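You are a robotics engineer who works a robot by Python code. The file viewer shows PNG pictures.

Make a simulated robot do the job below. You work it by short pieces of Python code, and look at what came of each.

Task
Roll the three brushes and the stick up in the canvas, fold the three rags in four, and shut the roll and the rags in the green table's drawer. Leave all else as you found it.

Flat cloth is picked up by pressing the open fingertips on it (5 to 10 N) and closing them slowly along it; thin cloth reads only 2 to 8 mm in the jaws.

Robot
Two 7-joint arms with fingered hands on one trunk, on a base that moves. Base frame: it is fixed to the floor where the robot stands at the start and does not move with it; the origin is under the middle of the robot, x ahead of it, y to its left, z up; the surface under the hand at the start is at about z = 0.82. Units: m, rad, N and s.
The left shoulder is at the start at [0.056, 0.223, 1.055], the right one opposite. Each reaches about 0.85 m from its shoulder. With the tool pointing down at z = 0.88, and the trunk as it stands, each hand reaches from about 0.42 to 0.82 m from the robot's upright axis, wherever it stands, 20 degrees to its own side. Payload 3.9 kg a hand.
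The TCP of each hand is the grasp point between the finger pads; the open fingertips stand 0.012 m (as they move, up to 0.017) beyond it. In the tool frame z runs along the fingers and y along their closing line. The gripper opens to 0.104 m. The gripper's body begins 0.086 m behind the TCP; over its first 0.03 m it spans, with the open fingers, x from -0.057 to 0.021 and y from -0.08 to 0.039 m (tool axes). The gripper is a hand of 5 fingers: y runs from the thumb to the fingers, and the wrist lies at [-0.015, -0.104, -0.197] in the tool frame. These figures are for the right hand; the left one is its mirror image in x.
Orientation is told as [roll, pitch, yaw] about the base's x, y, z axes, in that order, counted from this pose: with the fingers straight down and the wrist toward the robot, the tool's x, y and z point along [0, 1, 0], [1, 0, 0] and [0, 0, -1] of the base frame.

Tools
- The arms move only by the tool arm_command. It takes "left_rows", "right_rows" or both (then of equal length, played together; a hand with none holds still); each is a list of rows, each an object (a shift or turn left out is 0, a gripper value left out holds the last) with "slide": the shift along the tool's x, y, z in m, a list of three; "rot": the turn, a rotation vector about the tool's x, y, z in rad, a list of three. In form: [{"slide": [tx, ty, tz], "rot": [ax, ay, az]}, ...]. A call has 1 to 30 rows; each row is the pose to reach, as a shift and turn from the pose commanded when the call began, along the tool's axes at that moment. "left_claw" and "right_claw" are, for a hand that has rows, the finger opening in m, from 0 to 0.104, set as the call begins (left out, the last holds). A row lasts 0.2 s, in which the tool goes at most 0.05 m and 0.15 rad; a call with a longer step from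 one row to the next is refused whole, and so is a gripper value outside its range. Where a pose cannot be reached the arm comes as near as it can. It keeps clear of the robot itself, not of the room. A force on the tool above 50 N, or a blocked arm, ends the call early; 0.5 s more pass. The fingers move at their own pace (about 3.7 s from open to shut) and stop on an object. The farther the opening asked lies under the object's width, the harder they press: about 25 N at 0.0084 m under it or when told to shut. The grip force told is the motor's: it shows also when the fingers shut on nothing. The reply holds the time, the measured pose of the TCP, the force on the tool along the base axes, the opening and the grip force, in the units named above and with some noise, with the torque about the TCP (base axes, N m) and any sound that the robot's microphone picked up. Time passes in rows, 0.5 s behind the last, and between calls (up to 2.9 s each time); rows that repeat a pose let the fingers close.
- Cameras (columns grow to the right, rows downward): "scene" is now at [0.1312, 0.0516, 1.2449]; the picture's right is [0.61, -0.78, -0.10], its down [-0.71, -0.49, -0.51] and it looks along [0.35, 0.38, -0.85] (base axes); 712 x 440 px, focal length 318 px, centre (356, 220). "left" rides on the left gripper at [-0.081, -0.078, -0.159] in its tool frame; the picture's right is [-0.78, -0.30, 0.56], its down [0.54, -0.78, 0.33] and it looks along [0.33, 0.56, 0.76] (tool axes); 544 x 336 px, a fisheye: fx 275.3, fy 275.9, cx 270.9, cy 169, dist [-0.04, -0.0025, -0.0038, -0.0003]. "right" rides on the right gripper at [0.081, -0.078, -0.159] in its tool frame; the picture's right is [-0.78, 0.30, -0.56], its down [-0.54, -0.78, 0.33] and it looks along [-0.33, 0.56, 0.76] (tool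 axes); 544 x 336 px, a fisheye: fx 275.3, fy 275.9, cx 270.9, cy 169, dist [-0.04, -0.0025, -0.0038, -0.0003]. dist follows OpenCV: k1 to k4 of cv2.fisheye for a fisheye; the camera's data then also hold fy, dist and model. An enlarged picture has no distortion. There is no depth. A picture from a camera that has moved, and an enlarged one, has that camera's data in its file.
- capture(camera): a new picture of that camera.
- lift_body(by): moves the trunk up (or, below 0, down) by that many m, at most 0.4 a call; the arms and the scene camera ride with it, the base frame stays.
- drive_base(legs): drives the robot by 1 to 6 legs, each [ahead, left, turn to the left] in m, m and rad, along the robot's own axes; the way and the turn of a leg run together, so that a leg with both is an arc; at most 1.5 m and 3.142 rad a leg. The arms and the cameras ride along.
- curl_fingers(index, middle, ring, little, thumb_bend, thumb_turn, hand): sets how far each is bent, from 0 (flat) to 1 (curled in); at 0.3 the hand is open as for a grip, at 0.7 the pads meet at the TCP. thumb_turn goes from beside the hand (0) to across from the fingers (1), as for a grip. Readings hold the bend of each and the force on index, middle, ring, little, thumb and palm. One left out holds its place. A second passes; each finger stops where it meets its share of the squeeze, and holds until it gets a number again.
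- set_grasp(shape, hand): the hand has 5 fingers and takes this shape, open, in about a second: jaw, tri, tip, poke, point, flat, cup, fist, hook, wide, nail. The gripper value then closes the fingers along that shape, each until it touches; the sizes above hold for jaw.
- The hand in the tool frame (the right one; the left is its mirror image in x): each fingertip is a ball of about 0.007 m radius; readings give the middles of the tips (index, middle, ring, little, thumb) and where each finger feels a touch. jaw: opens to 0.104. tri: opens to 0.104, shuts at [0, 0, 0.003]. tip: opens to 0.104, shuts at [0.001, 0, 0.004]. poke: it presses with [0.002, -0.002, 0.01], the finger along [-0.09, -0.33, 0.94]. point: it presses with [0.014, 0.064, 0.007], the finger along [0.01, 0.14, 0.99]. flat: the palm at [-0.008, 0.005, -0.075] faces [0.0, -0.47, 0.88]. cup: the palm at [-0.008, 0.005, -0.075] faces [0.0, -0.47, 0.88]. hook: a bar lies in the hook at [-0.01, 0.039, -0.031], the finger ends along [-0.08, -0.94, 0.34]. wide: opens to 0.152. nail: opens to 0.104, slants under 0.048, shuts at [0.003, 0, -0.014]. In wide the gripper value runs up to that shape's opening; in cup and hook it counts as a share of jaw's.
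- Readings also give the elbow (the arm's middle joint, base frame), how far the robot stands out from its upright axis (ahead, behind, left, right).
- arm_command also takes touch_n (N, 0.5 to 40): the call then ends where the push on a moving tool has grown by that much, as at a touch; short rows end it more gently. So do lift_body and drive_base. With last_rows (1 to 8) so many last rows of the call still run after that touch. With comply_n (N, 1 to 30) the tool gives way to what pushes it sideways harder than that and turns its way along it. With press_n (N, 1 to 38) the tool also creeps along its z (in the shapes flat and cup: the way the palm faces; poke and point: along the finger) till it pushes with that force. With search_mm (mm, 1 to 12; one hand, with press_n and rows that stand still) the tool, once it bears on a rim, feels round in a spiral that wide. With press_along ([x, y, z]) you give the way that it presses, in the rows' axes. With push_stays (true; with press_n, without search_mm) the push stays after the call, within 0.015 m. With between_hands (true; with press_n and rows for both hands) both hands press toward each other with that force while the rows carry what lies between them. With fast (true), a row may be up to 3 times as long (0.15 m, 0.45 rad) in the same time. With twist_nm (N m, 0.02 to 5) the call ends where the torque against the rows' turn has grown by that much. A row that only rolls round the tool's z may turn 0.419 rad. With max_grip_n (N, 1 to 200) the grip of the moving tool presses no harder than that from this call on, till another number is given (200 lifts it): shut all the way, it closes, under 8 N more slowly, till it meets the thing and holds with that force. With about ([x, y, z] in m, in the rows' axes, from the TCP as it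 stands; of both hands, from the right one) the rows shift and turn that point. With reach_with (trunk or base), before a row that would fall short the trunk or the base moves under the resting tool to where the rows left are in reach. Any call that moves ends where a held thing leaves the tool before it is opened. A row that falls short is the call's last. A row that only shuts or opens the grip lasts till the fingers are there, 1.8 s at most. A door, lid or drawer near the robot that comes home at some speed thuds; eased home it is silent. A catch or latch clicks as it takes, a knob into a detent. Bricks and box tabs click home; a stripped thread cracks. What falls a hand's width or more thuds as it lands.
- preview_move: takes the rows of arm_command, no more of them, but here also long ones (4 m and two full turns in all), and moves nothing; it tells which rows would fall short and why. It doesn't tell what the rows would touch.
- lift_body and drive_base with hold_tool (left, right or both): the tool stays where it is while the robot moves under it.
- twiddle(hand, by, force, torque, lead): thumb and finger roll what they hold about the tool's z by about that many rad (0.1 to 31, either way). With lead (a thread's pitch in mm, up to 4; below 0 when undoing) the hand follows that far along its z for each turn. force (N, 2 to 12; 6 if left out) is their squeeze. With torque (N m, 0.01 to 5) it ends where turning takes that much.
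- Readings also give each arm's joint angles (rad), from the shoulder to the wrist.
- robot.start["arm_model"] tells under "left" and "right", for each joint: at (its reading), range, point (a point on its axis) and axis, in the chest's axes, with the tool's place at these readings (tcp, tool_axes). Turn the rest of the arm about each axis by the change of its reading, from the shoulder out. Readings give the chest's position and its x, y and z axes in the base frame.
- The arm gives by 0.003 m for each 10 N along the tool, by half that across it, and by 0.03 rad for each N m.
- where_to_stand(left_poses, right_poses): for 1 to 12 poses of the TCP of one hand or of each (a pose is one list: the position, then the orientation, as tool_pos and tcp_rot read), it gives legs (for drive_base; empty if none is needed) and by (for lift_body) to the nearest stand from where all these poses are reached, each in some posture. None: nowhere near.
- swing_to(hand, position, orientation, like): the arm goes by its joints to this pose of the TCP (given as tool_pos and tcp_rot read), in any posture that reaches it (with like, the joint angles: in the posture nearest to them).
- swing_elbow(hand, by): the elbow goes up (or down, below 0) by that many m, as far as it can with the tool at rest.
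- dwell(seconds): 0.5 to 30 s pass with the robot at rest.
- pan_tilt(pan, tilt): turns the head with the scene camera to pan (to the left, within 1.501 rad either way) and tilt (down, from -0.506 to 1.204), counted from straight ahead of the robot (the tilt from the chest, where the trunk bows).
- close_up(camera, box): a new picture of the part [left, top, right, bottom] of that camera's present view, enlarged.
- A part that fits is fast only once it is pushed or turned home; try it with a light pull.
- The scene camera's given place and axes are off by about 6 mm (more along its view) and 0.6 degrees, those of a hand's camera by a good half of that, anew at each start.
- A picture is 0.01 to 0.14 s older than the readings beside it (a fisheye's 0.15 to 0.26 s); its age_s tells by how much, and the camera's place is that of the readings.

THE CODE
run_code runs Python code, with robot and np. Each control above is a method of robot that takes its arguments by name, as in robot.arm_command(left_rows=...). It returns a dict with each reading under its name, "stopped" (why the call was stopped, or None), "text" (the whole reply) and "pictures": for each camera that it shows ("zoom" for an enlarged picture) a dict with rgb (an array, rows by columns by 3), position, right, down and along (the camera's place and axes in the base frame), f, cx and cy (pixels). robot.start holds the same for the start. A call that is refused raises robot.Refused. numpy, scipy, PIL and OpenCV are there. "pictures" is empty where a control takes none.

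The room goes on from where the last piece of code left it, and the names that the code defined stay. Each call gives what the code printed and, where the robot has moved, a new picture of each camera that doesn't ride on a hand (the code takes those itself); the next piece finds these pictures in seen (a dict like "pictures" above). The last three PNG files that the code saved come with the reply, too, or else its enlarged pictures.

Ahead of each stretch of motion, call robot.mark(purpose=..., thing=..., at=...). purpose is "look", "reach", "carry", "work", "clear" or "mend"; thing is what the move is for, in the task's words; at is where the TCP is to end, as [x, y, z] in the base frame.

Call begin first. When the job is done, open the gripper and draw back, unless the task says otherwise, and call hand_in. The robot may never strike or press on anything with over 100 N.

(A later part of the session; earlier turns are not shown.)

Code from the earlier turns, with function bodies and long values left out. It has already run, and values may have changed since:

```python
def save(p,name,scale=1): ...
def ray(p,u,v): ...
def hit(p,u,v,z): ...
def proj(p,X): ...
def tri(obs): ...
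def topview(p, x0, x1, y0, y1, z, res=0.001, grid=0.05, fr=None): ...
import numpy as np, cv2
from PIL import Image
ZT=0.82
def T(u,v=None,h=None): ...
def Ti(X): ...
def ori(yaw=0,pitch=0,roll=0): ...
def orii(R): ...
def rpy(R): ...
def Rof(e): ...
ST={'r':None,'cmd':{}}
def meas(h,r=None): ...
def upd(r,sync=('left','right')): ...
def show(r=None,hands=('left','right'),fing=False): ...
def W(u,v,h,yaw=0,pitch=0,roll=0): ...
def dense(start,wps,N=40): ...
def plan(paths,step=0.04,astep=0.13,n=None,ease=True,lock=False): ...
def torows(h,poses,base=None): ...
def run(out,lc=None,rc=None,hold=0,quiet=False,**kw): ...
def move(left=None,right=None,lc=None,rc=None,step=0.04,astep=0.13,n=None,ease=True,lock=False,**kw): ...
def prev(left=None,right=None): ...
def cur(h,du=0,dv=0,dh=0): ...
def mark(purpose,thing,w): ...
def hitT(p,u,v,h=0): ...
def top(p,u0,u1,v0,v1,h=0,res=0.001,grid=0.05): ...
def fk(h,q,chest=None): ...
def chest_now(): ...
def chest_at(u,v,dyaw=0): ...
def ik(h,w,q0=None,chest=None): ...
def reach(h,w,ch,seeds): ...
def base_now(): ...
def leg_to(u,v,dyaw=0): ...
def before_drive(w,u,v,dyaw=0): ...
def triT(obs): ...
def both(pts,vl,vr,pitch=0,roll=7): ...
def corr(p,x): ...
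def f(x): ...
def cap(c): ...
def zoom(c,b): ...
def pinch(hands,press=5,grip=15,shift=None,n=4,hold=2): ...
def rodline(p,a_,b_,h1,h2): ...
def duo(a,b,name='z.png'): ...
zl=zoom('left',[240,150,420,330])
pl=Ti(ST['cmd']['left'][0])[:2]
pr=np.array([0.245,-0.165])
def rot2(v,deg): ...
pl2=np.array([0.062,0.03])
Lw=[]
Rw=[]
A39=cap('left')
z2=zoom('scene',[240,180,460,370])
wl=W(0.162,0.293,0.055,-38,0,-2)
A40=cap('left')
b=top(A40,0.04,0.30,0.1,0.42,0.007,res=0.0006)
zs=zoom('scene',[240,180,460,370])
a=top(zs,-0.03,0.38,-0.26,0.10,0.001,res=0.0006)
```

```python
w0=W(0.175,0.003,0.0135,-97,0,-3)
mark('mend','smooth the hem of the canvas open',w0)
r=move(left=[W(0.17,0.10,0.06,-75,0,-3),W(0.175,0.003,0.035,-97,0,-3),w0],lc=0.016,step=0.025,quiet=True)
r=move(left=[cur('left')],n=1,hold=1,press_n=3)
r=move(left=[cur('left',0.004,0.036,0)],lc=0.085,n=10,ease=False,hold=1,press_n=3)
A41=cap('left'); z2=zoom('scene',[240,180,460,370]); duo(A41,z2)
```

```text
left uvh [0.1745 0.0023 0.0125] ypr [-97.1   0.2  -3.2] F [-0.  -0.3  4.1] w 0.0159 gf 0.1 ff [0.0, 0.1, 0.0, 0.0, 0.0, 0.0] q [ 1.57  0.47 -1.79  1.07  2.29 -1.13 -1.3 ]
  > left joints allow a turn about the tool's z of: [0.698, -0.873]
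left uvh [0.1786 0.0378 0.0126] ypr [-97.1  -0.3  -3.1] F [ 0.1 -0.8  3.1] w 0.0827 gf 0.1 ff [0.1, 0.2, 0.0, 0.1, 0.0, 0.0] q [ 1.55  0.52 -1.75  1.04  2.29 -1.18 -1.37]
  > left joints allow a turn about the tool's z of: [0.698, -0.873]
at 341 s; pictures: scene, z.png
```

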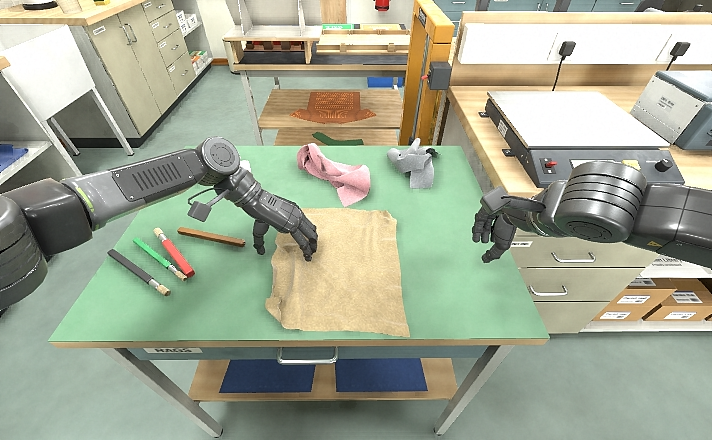

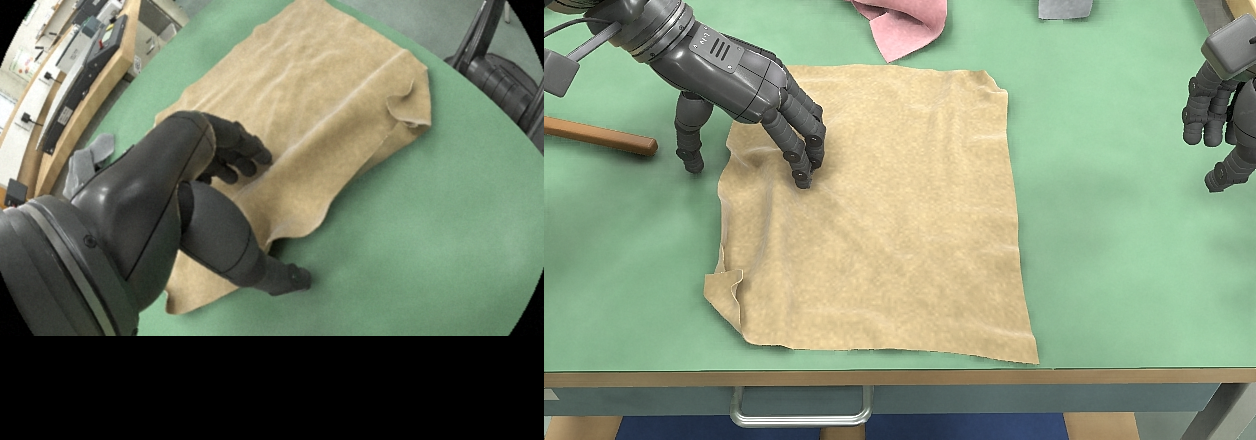

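```python
wl=W(0.158,0.286,0.0125,-39,0,-1)
mark('reach','the three brushes',wl)
r=move(left=[cur('left',0,0.005,0.03),W(0.165,0.17,0.075,-65,0,-2),W(0.158,0.286,0.05,-39,0,-1)],lc=0.104,step=0.035,quiet=True)
zs=zoom('scene',[240,180,460,370]); a=top(zs,-0.03,0.38,-0.26,0.10,0.001,res=0.0006); Image.fromarray(a).save('b.png')
r=move(left=[wl],step=0.008,touch_n=4,ease=False)
if not r['stopped'] or Ti(meas('left')[0])[2]<0.0145:
    r=move(left=[cur('left')],lc=0,max_grip_n=14,n=1,hold=11)
A42=cap('left'); save(A42,'left.png',1.5)
```

```text
left uvh [0.1579 0.2855 0.0125] ypr [-39.1   0.3  -0.9] F [0.4 0.2 0.3] w 0.098 gf 0.0 ff [0.1, 0.0, 0.1, 0.0, 0.0, 0.0] q [ 1.68  1.17 -1.94  1.43  2.05 -0.69 -0.67]
  > left joints allow a turn about the tool's z of: [1.571, -0.175]
left uvh [0.1579 0.2855 0.0124] ypr [-39.    0.3  -0.9] F [0.2 0.3 0.1] w 0.0346 gf 14.1 ff [7.5, 5.0, 2.0, 0.0, 14.3, 0.0] q [ 1.68  1.17 -1.94  1.43  2.05 -0.69 -0.67]
  > left_touch: [[-0.006, 0.0205, 0.0033], [0.0104, 0.0188, 0.0036], [0.0272, 0.0163, 0.0006], -, [0.0012, -0.0221, 0.0032]]
  > left joints allow a turn about the tool's z of: [1.571, -0.175]
at 355 s; pictures: scene, b.png, left.png
```

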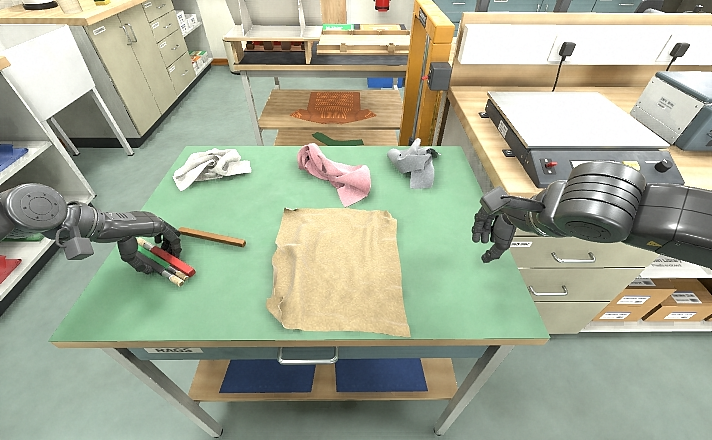

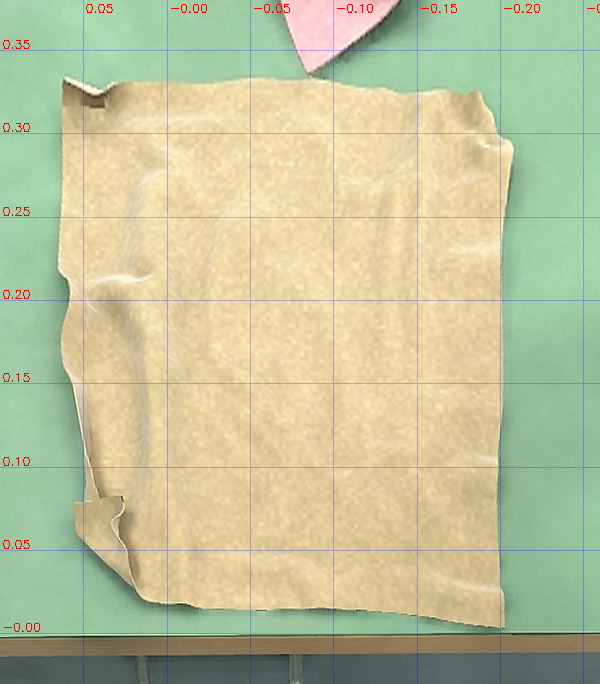

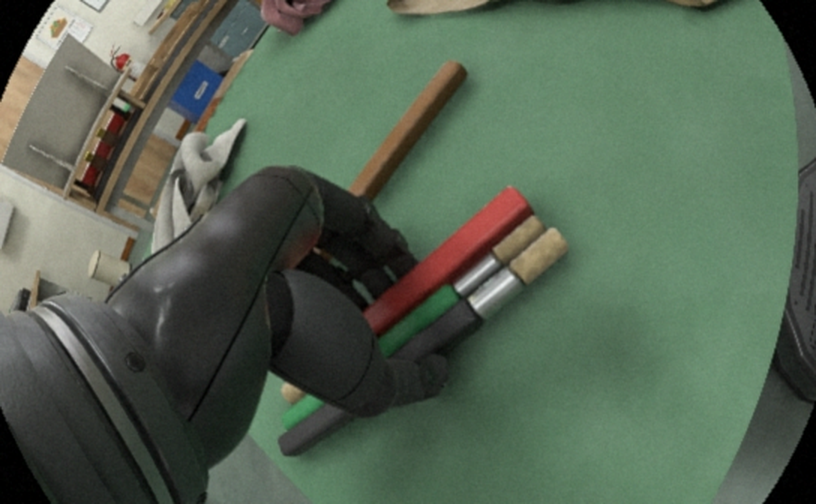

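```python
p,R=meas('left')
for n,px in dict(bt=(560,238),be=(284,447),rt=(520,197),gt=(535,222)).items():
    X=hit(A42,px[0]/1.5,px[1]/1.5,ZT+0.008); print(n,R.T@(X-p))
wl=W(0.147,-0.069,0.026,-7,0,-1)
mark('carry','the three brushes to the canvas',wl)
r=move(left=[cur('left',0,0,0.03),W(0.15,0.10,0.06,-22,0,-1),W(0.147,-0.06,0.05,-7,0,-1),wl],step=0.03)
if r['stopped']: print('check')
A43=cap('left'); a=top(A43,0.0,0.3,-0.24,0.10,0.02,res=0.0006); Image.fromarray(a).save('a.png')
```

```text
bt [-0.08    0.0003  0.0057]
be [ 0.1066 -0.0272  0.0028]
rt [-0.0745  0.0295  0.0054]
gt [-0.0742  0.0138  0.0055]
left uvh [ 0.1471 -0.0697  0.0273] ypr [-7.  -0.1 -1. ] F [-0.  -0.1 -0.3] w 0.0341 gf 14.3 ff [7.5, 5.5, 1.7, 0.0, 14.7, 0.1] q [ 1.74  0.4  -1.96  1.79  0.88 -1.08  1.55]
  > left_touch: [[-0.0068, 0.0215, 0.0046], [0.01, 0.0187, 0.0041], [0.0268, 0.0158, 0.0003], -, [0.0017, -0.0226, 0.0032]]
  > left joints allow a turn about the tool's z of: [0.698, -2.269]
at 360 s; pictures: scene, a.png
```

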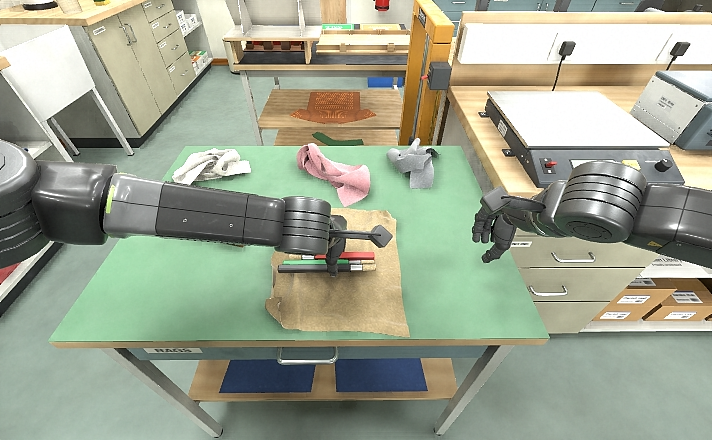

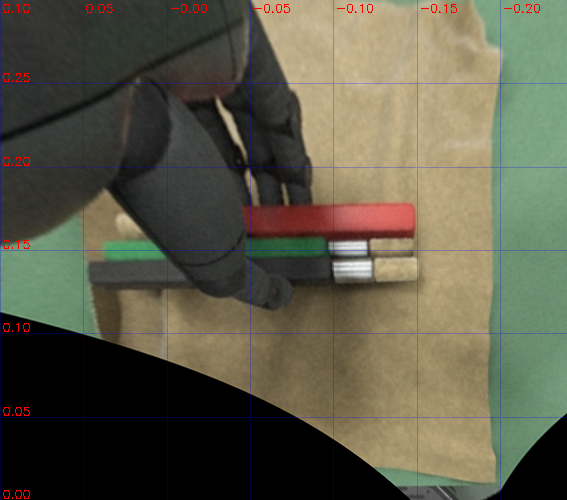

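```python
import inspect
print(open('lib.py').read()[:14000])
show(['left','right']) if 'show' in globals() else None
p=cap('scene')
from PIL import Image
Image.fromarray(top(p,-0.05,0.65,-0.45,0.42,0.0,0.001)).save('t.png')
```

```text
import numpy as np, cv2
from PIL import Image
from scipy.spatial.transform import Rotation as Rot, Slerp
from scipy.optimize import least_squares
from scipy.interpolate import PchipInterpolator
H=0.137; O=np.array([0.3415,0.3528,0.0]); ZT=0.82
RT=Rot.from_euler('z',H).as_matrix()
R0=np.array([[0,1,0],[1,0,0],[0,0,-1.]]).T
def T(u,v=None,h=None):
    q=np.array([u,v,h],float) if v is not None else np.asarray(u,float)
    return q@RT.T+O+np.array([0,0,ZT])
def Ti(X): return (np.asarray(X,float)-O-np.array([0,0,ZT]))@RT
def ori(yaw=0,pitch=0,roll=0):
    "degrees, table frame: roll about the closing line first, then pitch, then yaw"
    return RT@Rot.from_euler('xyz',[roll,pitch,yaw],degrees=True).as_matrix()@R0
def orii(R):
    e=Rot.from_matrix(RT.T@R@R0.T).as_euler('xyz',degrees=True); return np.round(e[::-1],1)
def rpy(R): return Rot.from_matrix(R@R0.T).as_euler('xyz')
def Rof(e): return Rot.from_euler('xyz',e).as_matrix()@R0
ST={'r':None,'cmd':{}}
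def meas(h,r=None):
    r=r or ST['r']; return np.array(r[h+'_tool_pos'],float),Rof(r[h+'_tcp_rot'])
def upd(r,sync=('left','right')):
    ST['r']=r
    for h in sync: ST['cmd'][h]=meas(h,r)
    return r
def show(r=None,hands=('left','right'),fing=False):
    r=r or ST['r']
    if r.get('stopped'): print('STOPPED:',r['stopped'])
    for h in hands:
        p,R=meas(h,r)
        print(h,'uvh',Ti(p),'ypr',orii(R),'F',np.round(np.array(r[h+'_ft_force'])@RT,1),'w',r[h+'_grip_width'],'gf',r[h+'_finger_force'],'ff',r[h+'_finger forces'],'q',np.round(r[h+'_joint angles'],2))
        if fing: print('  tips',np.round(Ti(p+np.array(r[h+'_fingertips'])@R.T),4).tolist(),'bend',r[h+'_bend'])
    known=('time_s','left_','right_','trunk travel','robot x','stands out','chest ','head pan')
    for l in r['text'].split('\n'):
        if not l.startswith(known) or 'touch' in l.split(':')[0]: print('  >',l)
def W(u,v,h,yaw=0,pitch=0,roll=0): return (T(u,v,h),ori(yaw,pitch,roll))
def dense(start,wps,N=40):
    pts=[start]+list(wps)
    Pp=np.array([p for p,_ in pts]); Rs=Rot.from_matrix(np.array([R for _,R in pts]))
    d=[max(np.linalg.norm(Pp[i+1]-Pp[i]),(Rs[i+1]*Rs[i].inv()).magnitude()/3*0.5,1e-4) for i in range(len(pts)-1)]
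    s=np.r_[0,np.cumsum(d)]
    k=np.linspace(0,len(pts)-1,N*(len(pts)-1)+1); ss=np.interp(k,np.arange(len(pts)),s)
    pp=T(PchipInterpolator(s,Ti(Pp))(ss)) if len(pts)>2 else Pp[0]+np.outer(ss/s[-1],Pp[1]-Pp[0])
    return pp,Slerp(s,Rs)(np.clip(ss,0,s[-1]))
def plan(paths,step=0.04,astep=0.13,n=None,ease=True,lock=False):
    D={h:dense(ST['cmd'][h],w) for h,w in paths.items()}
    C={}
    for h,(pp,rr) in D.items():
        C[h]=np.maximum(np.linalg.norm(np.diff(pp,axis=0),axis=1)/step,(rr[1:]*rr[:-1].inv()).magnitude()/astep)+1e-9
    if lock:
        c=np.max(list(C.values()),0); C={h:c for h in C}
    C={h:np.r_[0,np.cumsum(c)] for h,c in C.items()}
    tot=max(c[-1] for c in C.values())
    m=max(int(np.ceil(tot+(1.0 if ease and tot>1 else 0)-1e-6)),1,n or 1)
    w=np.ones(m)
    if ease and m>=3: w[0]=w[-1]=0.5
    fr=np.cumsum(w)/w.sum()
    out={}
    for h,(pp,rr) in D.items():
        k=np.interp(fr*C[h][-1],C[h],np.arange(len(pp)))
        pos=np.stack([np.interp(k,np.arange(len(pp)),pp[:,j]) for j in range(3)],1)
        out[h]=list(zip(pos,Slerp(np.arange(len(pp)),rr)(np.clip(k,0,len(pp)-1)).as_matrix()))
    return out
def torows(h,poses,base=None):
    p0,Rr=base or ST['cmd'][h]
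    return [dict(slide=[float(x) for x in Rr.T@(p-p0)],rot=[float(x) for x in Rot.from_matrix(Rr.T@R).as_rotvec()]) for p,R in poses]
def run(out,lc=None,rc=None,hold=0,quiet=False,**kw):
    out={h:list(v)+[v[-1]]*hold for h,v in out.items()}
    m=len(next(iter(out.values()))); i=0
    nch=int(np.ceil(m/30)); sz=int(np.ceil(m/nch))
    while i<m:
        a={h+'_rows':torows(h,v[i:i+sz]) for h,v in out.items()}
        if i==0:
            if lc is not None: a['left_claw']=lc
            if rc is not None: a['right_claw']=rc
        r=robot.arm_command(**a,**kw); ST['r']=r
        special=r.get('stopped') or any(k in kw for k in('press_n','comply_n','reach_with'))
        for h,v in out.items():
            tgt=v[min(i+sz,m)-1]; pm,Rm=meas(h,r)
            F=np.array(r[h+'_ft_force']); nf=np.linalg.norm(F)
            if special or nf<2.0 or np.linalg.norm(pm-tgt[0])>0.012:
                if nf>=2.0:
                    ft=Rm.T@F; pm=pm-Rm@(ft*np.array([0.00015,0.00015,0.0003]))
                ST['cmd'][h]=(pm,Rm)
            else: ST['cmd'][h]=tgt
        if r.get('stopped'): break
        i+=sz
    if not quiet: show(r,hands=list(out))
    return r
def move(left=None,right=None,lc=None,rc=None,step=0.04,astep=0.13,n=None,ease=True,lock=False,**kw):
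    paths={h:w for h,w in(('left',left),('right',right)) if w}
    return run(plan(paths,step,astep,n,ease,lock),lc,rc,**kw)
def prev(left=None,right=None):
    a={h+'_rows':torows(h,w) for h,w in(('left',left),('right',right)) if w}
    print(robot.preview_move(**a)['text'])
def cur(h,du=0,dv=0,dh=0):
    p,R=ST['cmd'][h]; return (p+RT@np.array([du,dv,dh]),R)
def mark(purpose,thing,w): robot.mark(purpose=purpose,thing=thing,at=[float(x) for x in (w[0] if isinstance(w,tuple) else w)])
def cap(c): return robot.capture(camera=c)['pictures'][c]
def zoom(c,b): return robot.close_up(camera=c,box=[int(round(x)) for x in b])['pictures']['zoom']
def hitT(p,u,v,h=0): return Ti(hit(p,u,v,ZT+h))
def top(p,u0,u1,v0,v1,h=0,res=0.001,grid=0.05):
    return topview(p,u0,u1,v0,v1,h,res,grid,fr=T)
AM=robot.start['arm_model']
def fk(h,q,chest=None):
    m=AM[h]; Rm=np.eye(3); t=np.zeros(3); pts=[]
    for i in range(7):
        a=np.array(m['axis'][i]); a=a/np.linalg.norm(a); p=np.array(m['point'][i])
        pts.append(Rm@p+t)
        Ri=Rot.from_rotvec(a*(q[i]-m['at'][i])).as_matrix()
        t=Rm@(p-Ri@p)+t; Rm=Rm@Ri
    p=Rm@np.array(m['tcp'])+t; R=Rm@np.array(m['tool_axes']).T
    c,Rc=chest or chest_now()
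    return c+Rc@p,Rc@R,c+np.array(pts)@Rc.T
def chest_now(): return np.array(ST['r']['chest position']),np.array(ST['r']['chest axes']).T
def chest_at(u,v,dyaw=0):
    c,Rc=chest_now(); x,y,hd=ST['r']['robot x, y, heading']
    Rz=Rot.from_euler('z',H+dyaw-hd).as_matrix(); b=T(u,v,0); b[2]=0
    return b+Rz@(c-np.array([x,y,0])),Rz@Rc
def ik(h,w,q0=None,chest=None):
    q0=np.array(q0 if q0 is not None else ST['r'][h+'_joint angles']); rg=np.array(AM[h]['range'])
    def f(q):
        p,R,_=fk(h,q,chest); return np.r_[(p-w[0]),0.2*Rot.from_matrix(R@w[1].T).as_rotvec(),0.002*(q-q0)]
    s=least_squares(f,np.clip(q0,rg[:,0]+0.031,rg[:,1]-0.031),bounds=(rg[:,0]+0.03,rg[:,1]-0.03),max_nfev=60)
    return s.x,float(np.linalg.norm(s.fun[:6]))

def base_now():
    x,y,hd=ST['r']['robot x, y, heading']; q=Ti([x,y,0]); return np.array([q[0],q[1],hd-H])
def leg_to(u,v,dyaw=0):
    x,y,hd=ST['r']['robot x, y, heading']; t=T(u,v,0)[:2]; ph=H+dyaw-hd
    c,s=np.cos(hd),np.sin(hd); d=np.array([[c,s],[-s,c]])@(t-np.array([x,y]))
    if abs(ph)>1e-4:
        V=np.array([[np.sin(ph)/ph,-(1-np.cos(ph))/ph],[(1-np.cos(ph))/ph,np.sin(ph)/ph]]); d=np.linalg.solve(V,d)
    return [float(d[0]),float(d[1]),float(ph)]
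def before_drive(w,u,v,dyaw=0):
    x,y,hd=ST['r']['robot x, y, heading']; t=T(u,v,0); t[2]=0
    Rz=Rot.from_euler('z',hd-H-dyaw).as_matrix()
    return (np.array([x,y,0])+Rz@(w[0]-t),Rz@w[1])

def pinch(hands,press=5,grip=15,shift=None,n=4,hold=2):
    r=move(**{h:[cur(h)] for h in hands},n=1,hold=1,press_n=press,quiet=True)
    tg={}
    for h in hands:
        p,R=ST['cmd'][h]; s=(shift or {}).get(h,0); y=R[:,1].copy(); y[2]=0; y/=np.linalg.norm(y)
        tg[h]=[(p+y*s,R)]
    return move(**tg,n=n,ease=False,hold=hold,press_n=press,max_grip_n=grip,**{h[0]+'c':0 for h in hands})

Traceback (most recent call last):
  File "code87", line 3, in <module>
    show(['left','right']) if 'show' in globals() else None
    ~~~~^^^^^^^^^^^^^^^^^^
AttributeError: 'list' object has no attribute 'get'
at 360 s; pictures: none, as the robot has not moved
```

```python
show()
p=cap('scene')
Image.fromarray(top(p,-0.05,0.65,-0.45,0.42,0.0,0.001)).save('t.png')
save(p,'s.png',2)
save(cap('left'),'l.png',2)
```

```text
left uvh [ 0.1471 -0.0697  0.0273] ypr [-7.  -0.1 -1. ] F [-0.  -0.1 -0.3] w 0.0341 gf 14.3 ff [7.5, 5.5, 1.7, 0.0, 14.7, 0.1] q [ 1.74  0.4  -1.96  1.79  0.88 -1.08  1.55]
right uvh [ 0.1199 -0.3313  0.0991] ypr [0.1 0.1 7.1] F [-0.2 -0.2 -0.4] w 0.0299 gf 0.1 ff [0.0, 0.0, 0.1, 0.0, 0.1, 0.0] q [ 1.79  1.09 -1.8   2.06 -2.09  1.03 -1.96]
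  > left_touch: [[-0.0068, 0.0215, 0.0046], [0.01, 0.0187, 0.0041], [0.0268, 0.0158, 0.0003], -, [0.0017, -0.0226, 0.0032]]
  > left joints allow a turn about the tool's z of: [0.698, -2.269]
at 363 s; pictures: t.png, s.png, l.png
```

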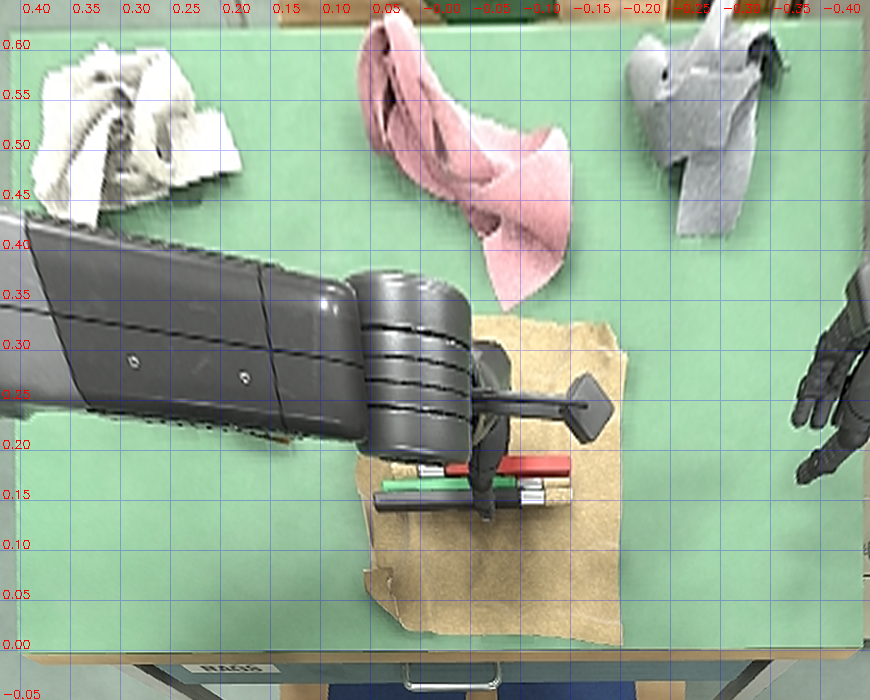

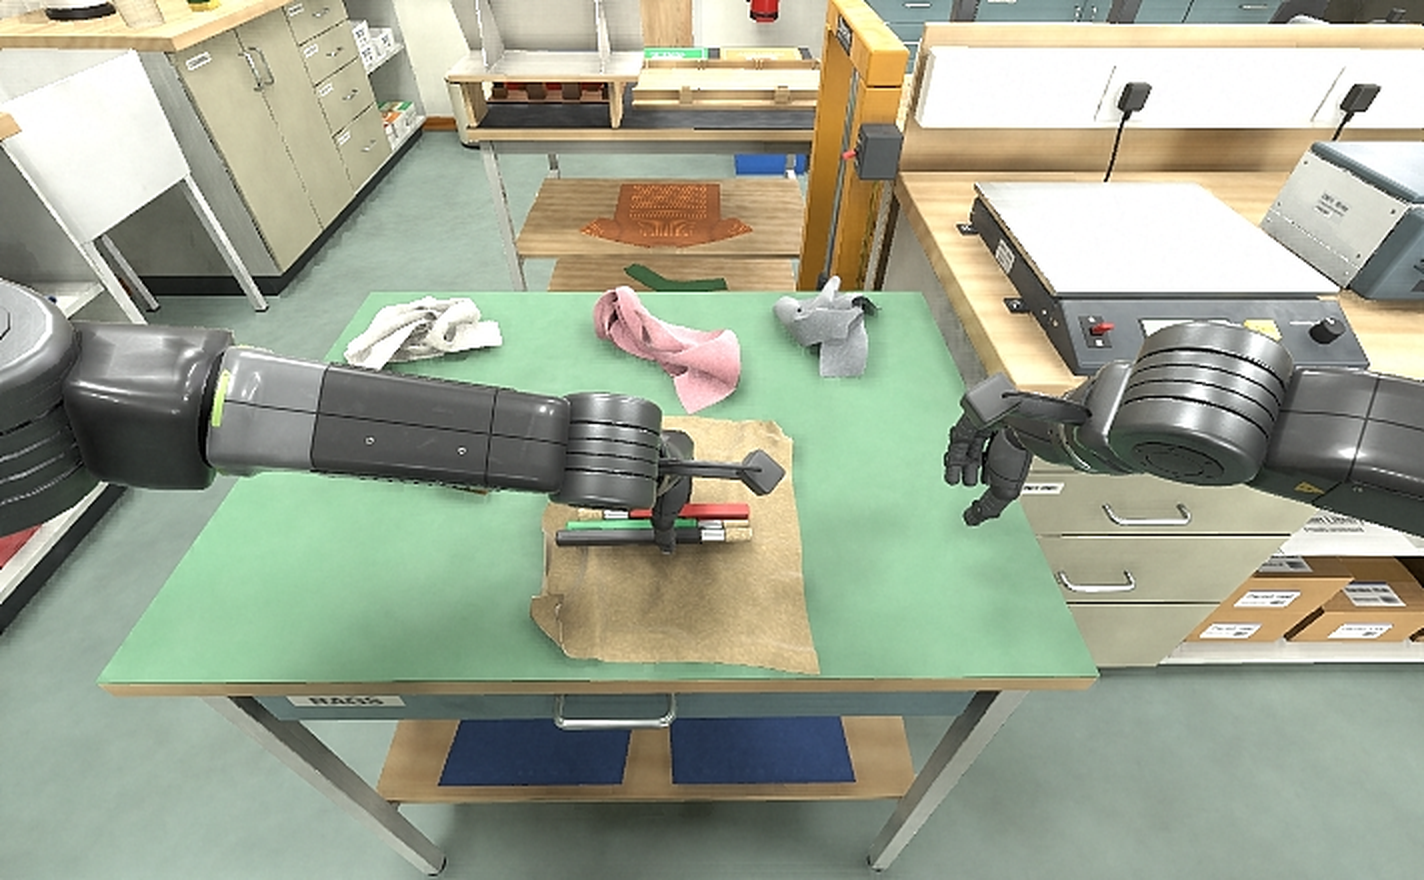

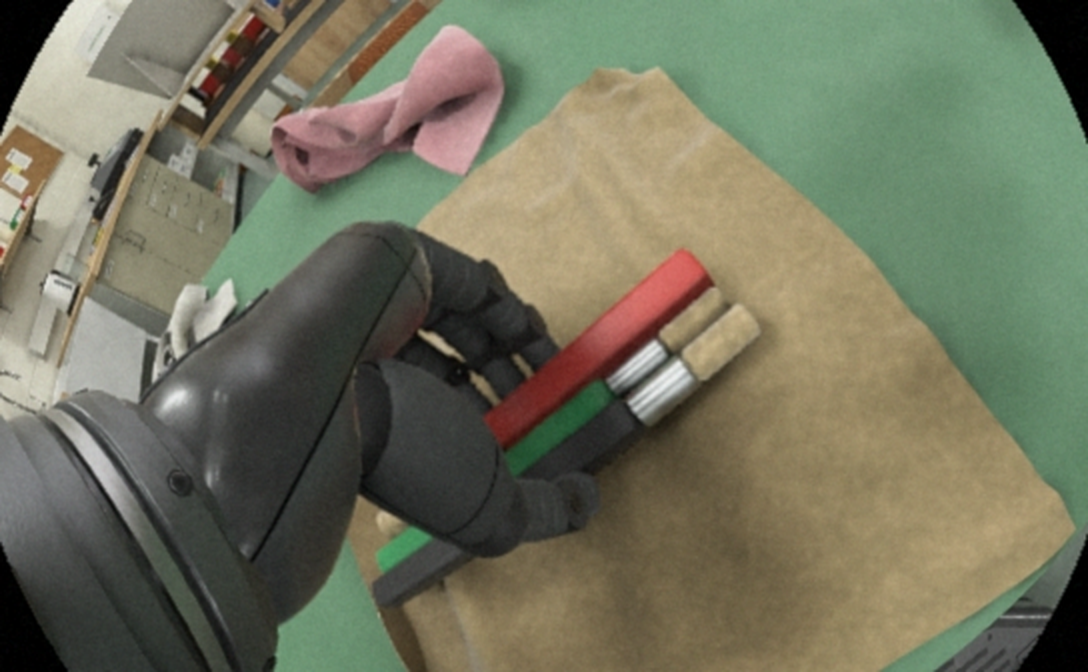

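```python
w=W(0.145,-0.0865,0.0145,-8,0,-1)
mark('carry','the three brushes',w)
r=move(left=[W(0.146,-0.084,0.023,-8,0,-1),w],step=0.008)
if not r['stopped']:
    mark('clear','the three brushes',W(0.15,-0.06,0.07,-8,0,-1))
    r=move(left=[cur('left')],lc=0.052,n=2,ease=False)
    r=move(left=[cur('left',0,0,0.035),W(0.2,0.08,0.085,-12,0,0)],step=0.035)
p=cap('scene')
Image.fromarray(top(p,-0.05,0.45,-0.3,0.4,0.007,0.0007)).save('t.png')
save(cap('left'),'l.png',2)
```

```text
left uvh [ 0.1451 -0.0856  0.0149] ypr [-7.7 -0.1 -1. ] F [-0.1  0.1 -0.1] w 0.0346 gf 14.1 ff [8.1, 4.5, 1.6, 0.1, 14.2, 0.1] q [ 1.7   0.36 -1.95  1.76  0.85 -1.08  1.57]
  > left_touch: [[-0.007, 0.021, 0.0038], [0.0099, 0.0178, 0.0041], [0.027, 0.0155, 0.0005], -, [0.0004, -0.0217, 0.0025]]
  > left joints allow a turn about the tool's z of: [0.698, -2.443]
left uvh [ 0.1451 -0.0856  0.0152] ypr [-7.7 -0.1 -0.9] F [0.3 0.2 0.5] w 0.052 gf 0.0 ff [0.0, 0.0, 0.0, 0.1, 0.0, 0.0] q [ 1.7   0.36 -1.95  1.76  0.85 -1.08  1.57]
  > left joints allow a turn about the tool's z of: [0.698, -2.443]
left uvh [0.2008 0.0792 0.0838] ypr [-12.    0.1  -0.4] F [0.  0.1 0.1] w 0.0523 gf 0.0 ff [0.1, 0.0, 0.0, 0.1, 0.1, 0.1] q [ 1.87  0.76 -1.98  1.71  1.17 -0.85  0.96]
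  > left joints allow a turn about the tool's z of: [2.094, -2.618]
at 370 s; pictures: scene, t.png, l.png
```

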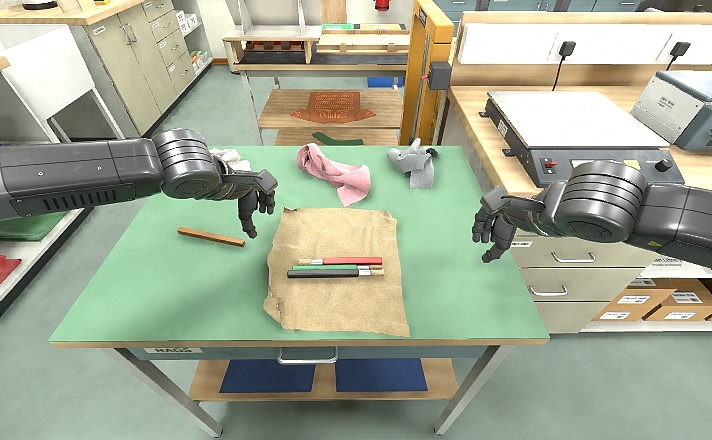

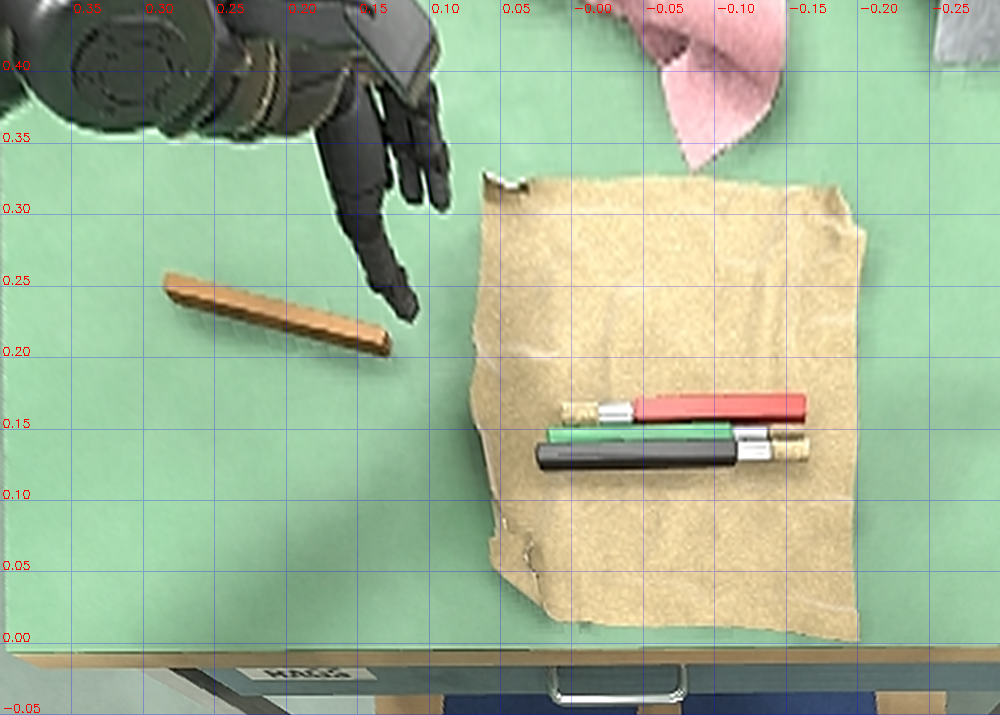

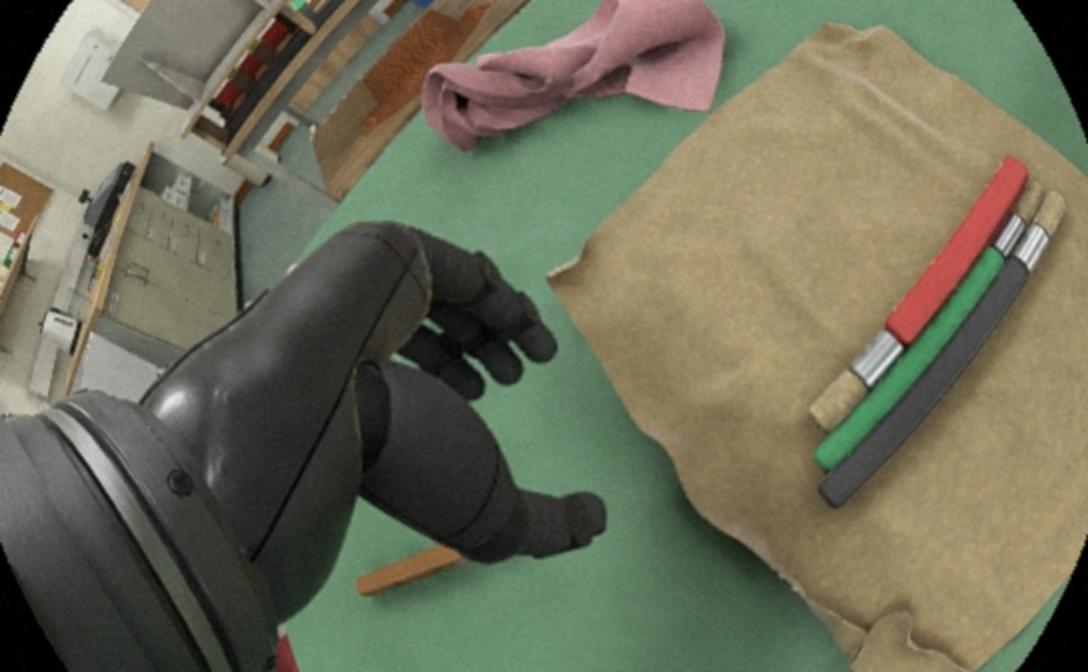

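```python
w=W(0.229,0.202,0.0125,-21,0,0)
mark('reach','the stick',w)
r=move(left=[W(0.227,0.19,0.05,-20,0,0),W(0.229,0.202,0.028,-21,0,0),w],lc=0.036,step=0.03)
r=move(left=[cur('left')],lc=0.0,n=2,ease=False,max_grip_n=10,hold=1)
if not r['stopped']:
    w=W(0.147,-0.072,0.04,-8,0,0)
    mark('carry','the stick',w)
    r=move(left=[cur('left',0,0,0.025),W(0.19,0.06,0.06,-14,0,0),W(0.149,-0.06,0.048,-8,0,0),w],step=0.04)
p=cap('scene')
Image.fromarray(top(p,0.05,0.3,-0.25,0.12,0.033,0.0004)).save('t.png')
save(cap('left'),'l.png',2)
```

```text
left uvh [0.23   0.2025 0.0124] ypr [-21.   -0.1   0.1] F [0.2 0.3 0.4] w 0.0346 gf 0.1 ff [0.1, 0.0, 0.1, 0.1, 0.0, 0.1] q [ 1.68  0.91 -1.96  1.41  1.52 -0.58  0.22]
  > left joints allow a turn about the tool's z of: [0.0, 0.0]
left uvh [0.2297 0.2026 0.0131] ypr [-21.   -0.1   0.1] F [0.6 0.7 1.4] w 0.0052 gf 9.8 ff [7.3, 1.6, 2.5, 0.1, 11.1, 0.0] q [ 1.69  0.91 -1.96  1.42  1.52 -0.58  0.22]
  > left_touch: [[-0.008, 0.0055, 0.0052], [0.0108, 0.0028, 0.0042], [0.0266, 0.0003, 0.001], -, [-0.0002, -0.0111, 0.0027]]
  > left joints allow a turn about the tool's z of: [0.0, 0.0]
left uvh [ 0.146  -0.0725  0.0394] ypr [-8.5  0.   0.3] F [-0.   0.7  0.2] w 0.0047 gf 10.6 ff [6.8, 1.4, 2.2, 0.0, 10.8, 0.0] q [ 1.74  0.4  -1.92  1.79  0.9  -1.11  1.5 ]
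  > left_touch: [[-0.0062, 0.0058, 0.0049], [0.009, 0.0032, 0.0038], [0.0259, -0.0012, 0.0004], -, [0.0001, -0.01, 0.0026]]
  > left joints allow a turn about the tool's z of: [0.698, -2.269]
at 376 s; pictures: scene, t.png, l.png
```

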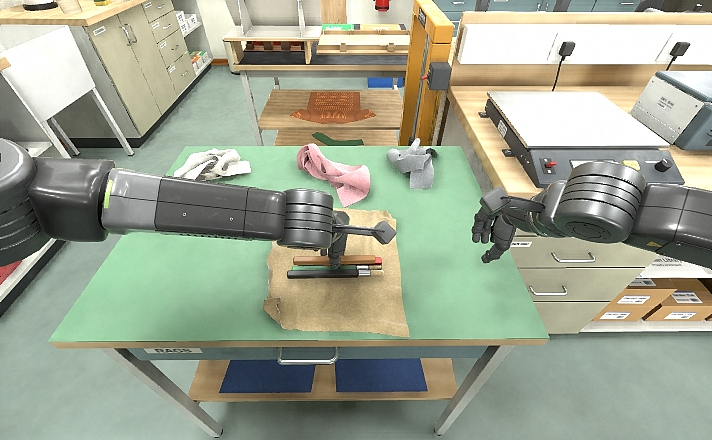

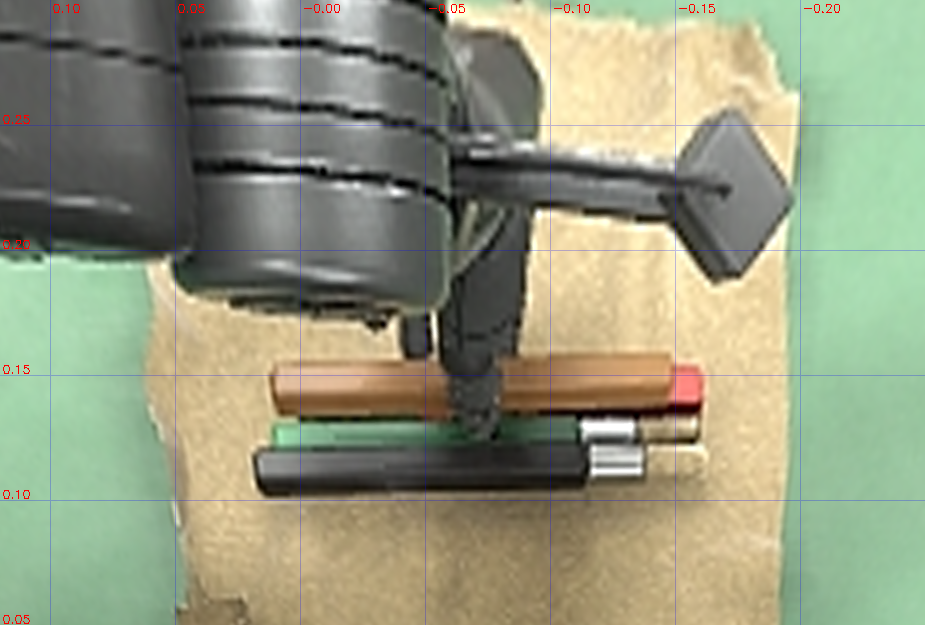

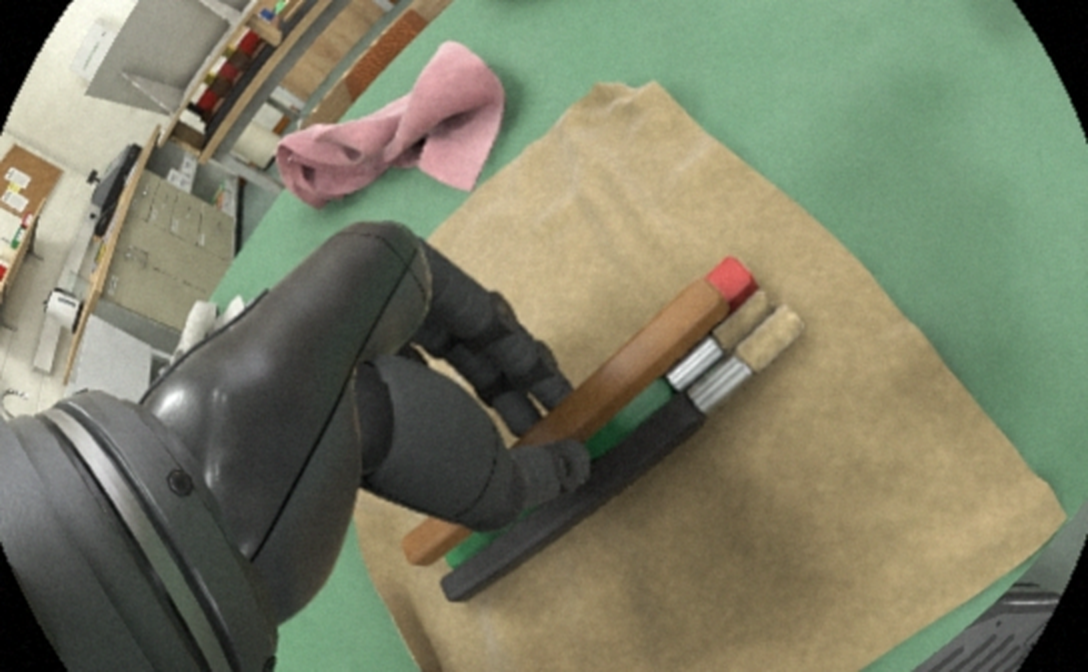

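```python
w=W(0.1465,-0.073,0.029,-8.5,0,0)
mark('carry','the stick',w)
r=move(left=[w],step=0.006)
mark('clear','the stick',W(0.1465,-0.073,0.05,-8.5,0,0))
r=move(left=[cur('left')],lc=0.024,n=1,ease=False)
wl=W(0.035,0.0,0.0137,0,0,-7); wr=W(0.028,-0.18,0.0137,0,0,7)
mark('reach','the canvas',wl)
r=move(left=[cur('left',0,0,0.025),W(0.07,-0.01,0.06,-3,0,-5),W(0.035,0.0,0.03,0,0,-7)],right=[W(0.06,-0.24,0.075,0,0,7),W(0.028,-0.18,0.03,0,0,7)],rc=0.024,step=0.035)
p=cap('scene')
Image.fromarray(top(p,-0.05,0.35,-0.3,0.2,0.003,0.0005)).save('t.png')
duo(cap('left'),cap('right'),'d.png')
```

```text
left uvh [ 0.1466 -0.0737  0.0294] ypr [-8.   0.  -0.2] F [-0.2  0.4  0.9] w 0.0047 gf 9.8 ff [7.1, 1.5, 2.4, 0.0, 11.0, 0.0] q [ 1.72  0.4  -1.92  1.78  0.88 -1.1   1.51]
  > left_touch: [[-0.0066, 0.0058, 0.0056], [0.009, 0.0035, 0.0041], [0.0271, -0.0016, 0.0005], -, [0.0001, -0.0106, 0.0028]]
  > left joints allow a turn about the tool's z of: [0.698, -2.443]
left uvh [ 0.1465 -0.0736  0.0286] ypr [-8.   0.  -0.2] F [ 0.2 -0.   0.5] w 0.0231 gf 0.0 ff [0.0, 0.3, 0.0, 0.0, 0.0, 0.0] q [ 1.73  0.4  -1.94  1.78  0.88 -1.09  1.52]
  > left joints allow a turn about the tool's z of: [0.698, -2.443]
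left uvh [0.0352 0.0018 0.03  ] ypr [-0.3 -0.3 -7.1] F [-0.2  0.5  0.3] w 0.0229 gf 0.1 ff [0.0, 0.0, 0.0, 0.0, 0.0, 0.0] q [ 1.7   0.73 -1.98  2.3   0.66 -1.24  1.85]
right uvh [ 0.0276 -0.1798  0.0305] ypr [-0.1  0.   7. ] F [-0.3 -0.5 -0.2] w 0.0229 gf 0.0 ff [0.0, 0.0, 0.0, 0.1, 0.1, 0.1] q [ 1.59  0.68 -1.85  2.29 -2.48  1.35 -1.32]
  > left joints allow a turn about the tool's z of: [1.047, -1.396]
  > right joints allow a turn about the tool's z of: [5.061, -1.047]
at 381 s; pictures: scene, t.png, d.png
```

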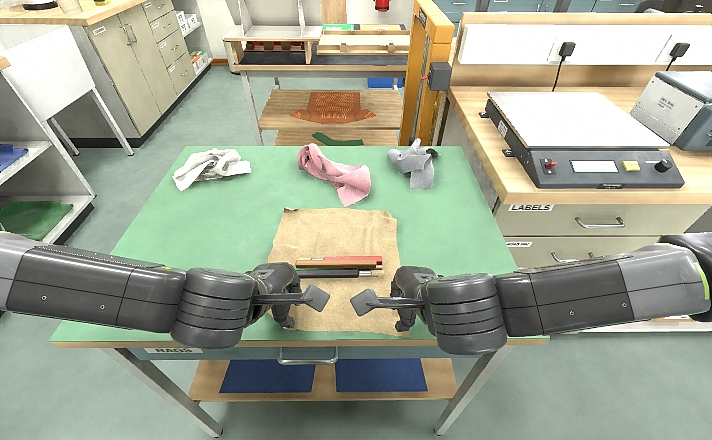

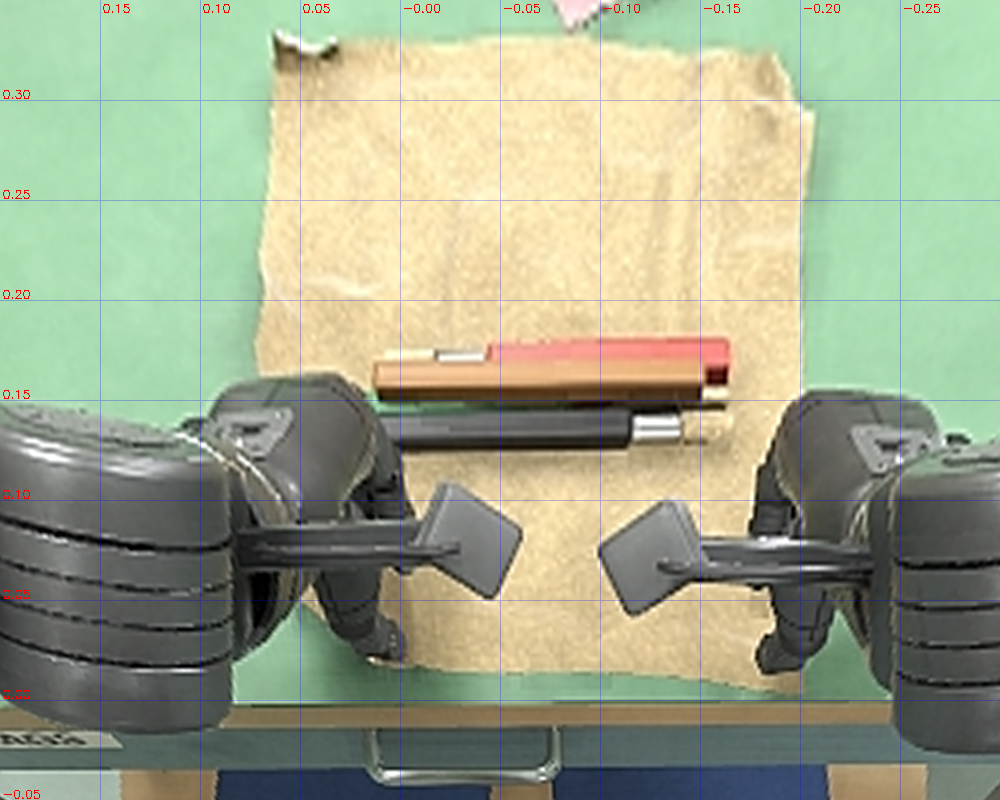

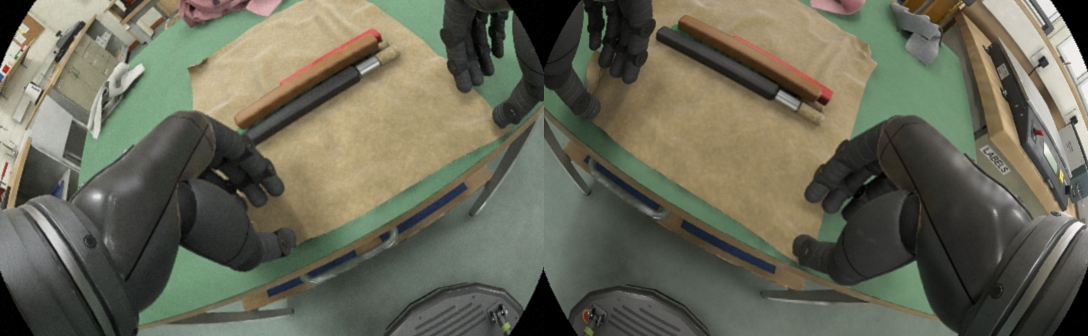

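```python
wl=W(0.038,-0.001,0.0137,0,0,-7); wr=W(0.028,-0.18,0.0137,0,0,7)
r=move(left=[wl],right=[wr],step=0.012,quiet=True)
mark('work','the canvas',wl)
r=pinch(['left','right'],press=5,grip=18)
def arcpts(L,A=0.123):
    P=[]
    for a in (12,30,60,90): P.append((A-L*np.cos(np.radians(a)),L*np.sin(np.radians(a))))
    for a in (120,145): P.append((A-(L-.015)*np.cos(np.radians(a)),0.015+(L-.015)*np.sin(np.radians(a))))
    for a in (165,180): P.append((0.14-(L-.036)*np.cos(np.radians(a)),0.027+(L-.036)*np.sin(np.radians(a))))
    P.append((P[-1][0],0.020))
    return [(u,h+0.010) for u,h in P]
AL=arcpts(0.087); AR=arcpts(0.096)
print(np.round(AL,3),np.round(AR,3))
if not r['stopped']:
    r=move(left=[W(u,-0.001,h,0,0,-7) for u,h in AL[:2]],right=[W(u,-0.18,h,0,0,7) for u,h in AR[:2]],step=0.015,lock=True)
duo(cap('left'),cap('right'),'d.png')
```

```text
left uvh [ 0.0374 -0.0017  0.0127] ypr [ 0.2  0.2 -7.1] F [ 0.4 -0.1  4.7] w 0.0 gf 17.5 ff [0.0, 1.0, 0.0, 0.0, 0.0, 0.0] q [ 1.66  0.71 -1.98  2.26  0.62 -1.24  1.86]
right uvh [ 0.0281 -0.1792  0.0148] ypr [ 0.1 -0.2  7.1] F [-0.5  0.5  6.1] w 0.0 gf 17.9 ff [0.1, 0.0, 0.0, 0.0, 0.0, 0.0] q [ 1.55  0.68 -1.87  2.27 -2.54  1.34 -1.31]
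  > left_touch: [-, [0.0148, 0.0012, 0.0101], -, -, -]
  > left joints allow a turn about the tool's z of: [1.047, -1.571]
  > right joints allow a turn about the tool's z of: [5.061, -1.047]
[[0.038 0.028]
 [0.048 0.053]
 [0.079 0.085]
 [0.123 0.097]
 [0.159 0.087]
 [0.182 0.066]
 [0.189 0.05 ]
 [0.191 0.037]
 [0.191 0.03 ]] [[0.029 0.03 ]
 [0.04  0.058]
 [0.075 0.093]
 [0.123 0.106]
 [0.163 0.095]
 [0.189 0.071]
 [0.198 0.053]
 [0.2   0.037]
 [0.2   0.03 ]]
left uvh [ 0.0482 -0.0007  0.0531] ypr [ 0.2 -0.1 -6.6] F [-0.2  0.2  0.5] w 0.0 gf 2.6 ff [0.0, 0.1, 0.0, 0.0, 0.0, 0.1] q [ 1.74  0.73 -1.92  2.27  0.76 -1.26  1.79]
right uvh [ 0.0405 -0.1807  0.0571] ypr [-0.1  0.   7.1] F [-0.3 -0.1 -0.3] w 0.0 gf 2.8 ff [0.0, 0.0, 0.0, 0.1, 0.0, 0.0] q [ 1.64  0.7  -1.8   2.28 -2.39  1.35 -1.37]
  > left joints allow a turn about the tool's z of: [0.873, -1.571]
  > right joints allow a turn about the tool's z of: [5.061, -1.047]
at 388 s; pictures: scene, d.png
```

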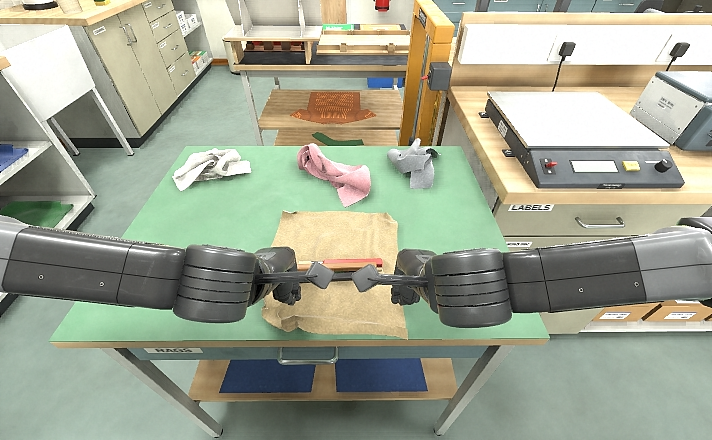

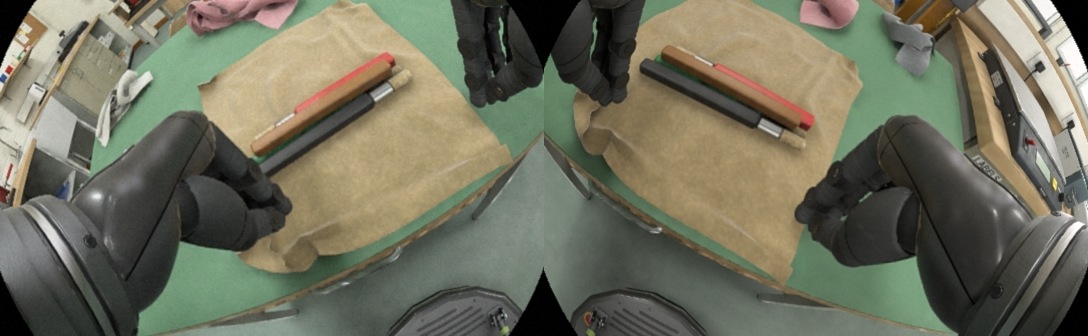

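```python
p=cap('scene')
Image.fromarray(top(p,-0.05,0.35,-0.3,0.2,0.002,0.0005)).save('t.png')
pl=cap('left'); pr=cap('right')
a=top(pl,-0.03,0.2,-0.25,0.1,0.002,0.0005); b=top(pr,-0.03,0.2,-0.25,0.1,0.002,0.0005)
Image.fromarray(np.vstack([a,b])).save('t2.png')
```

```text
at 388 s; pictures: t.png, t2.png
```

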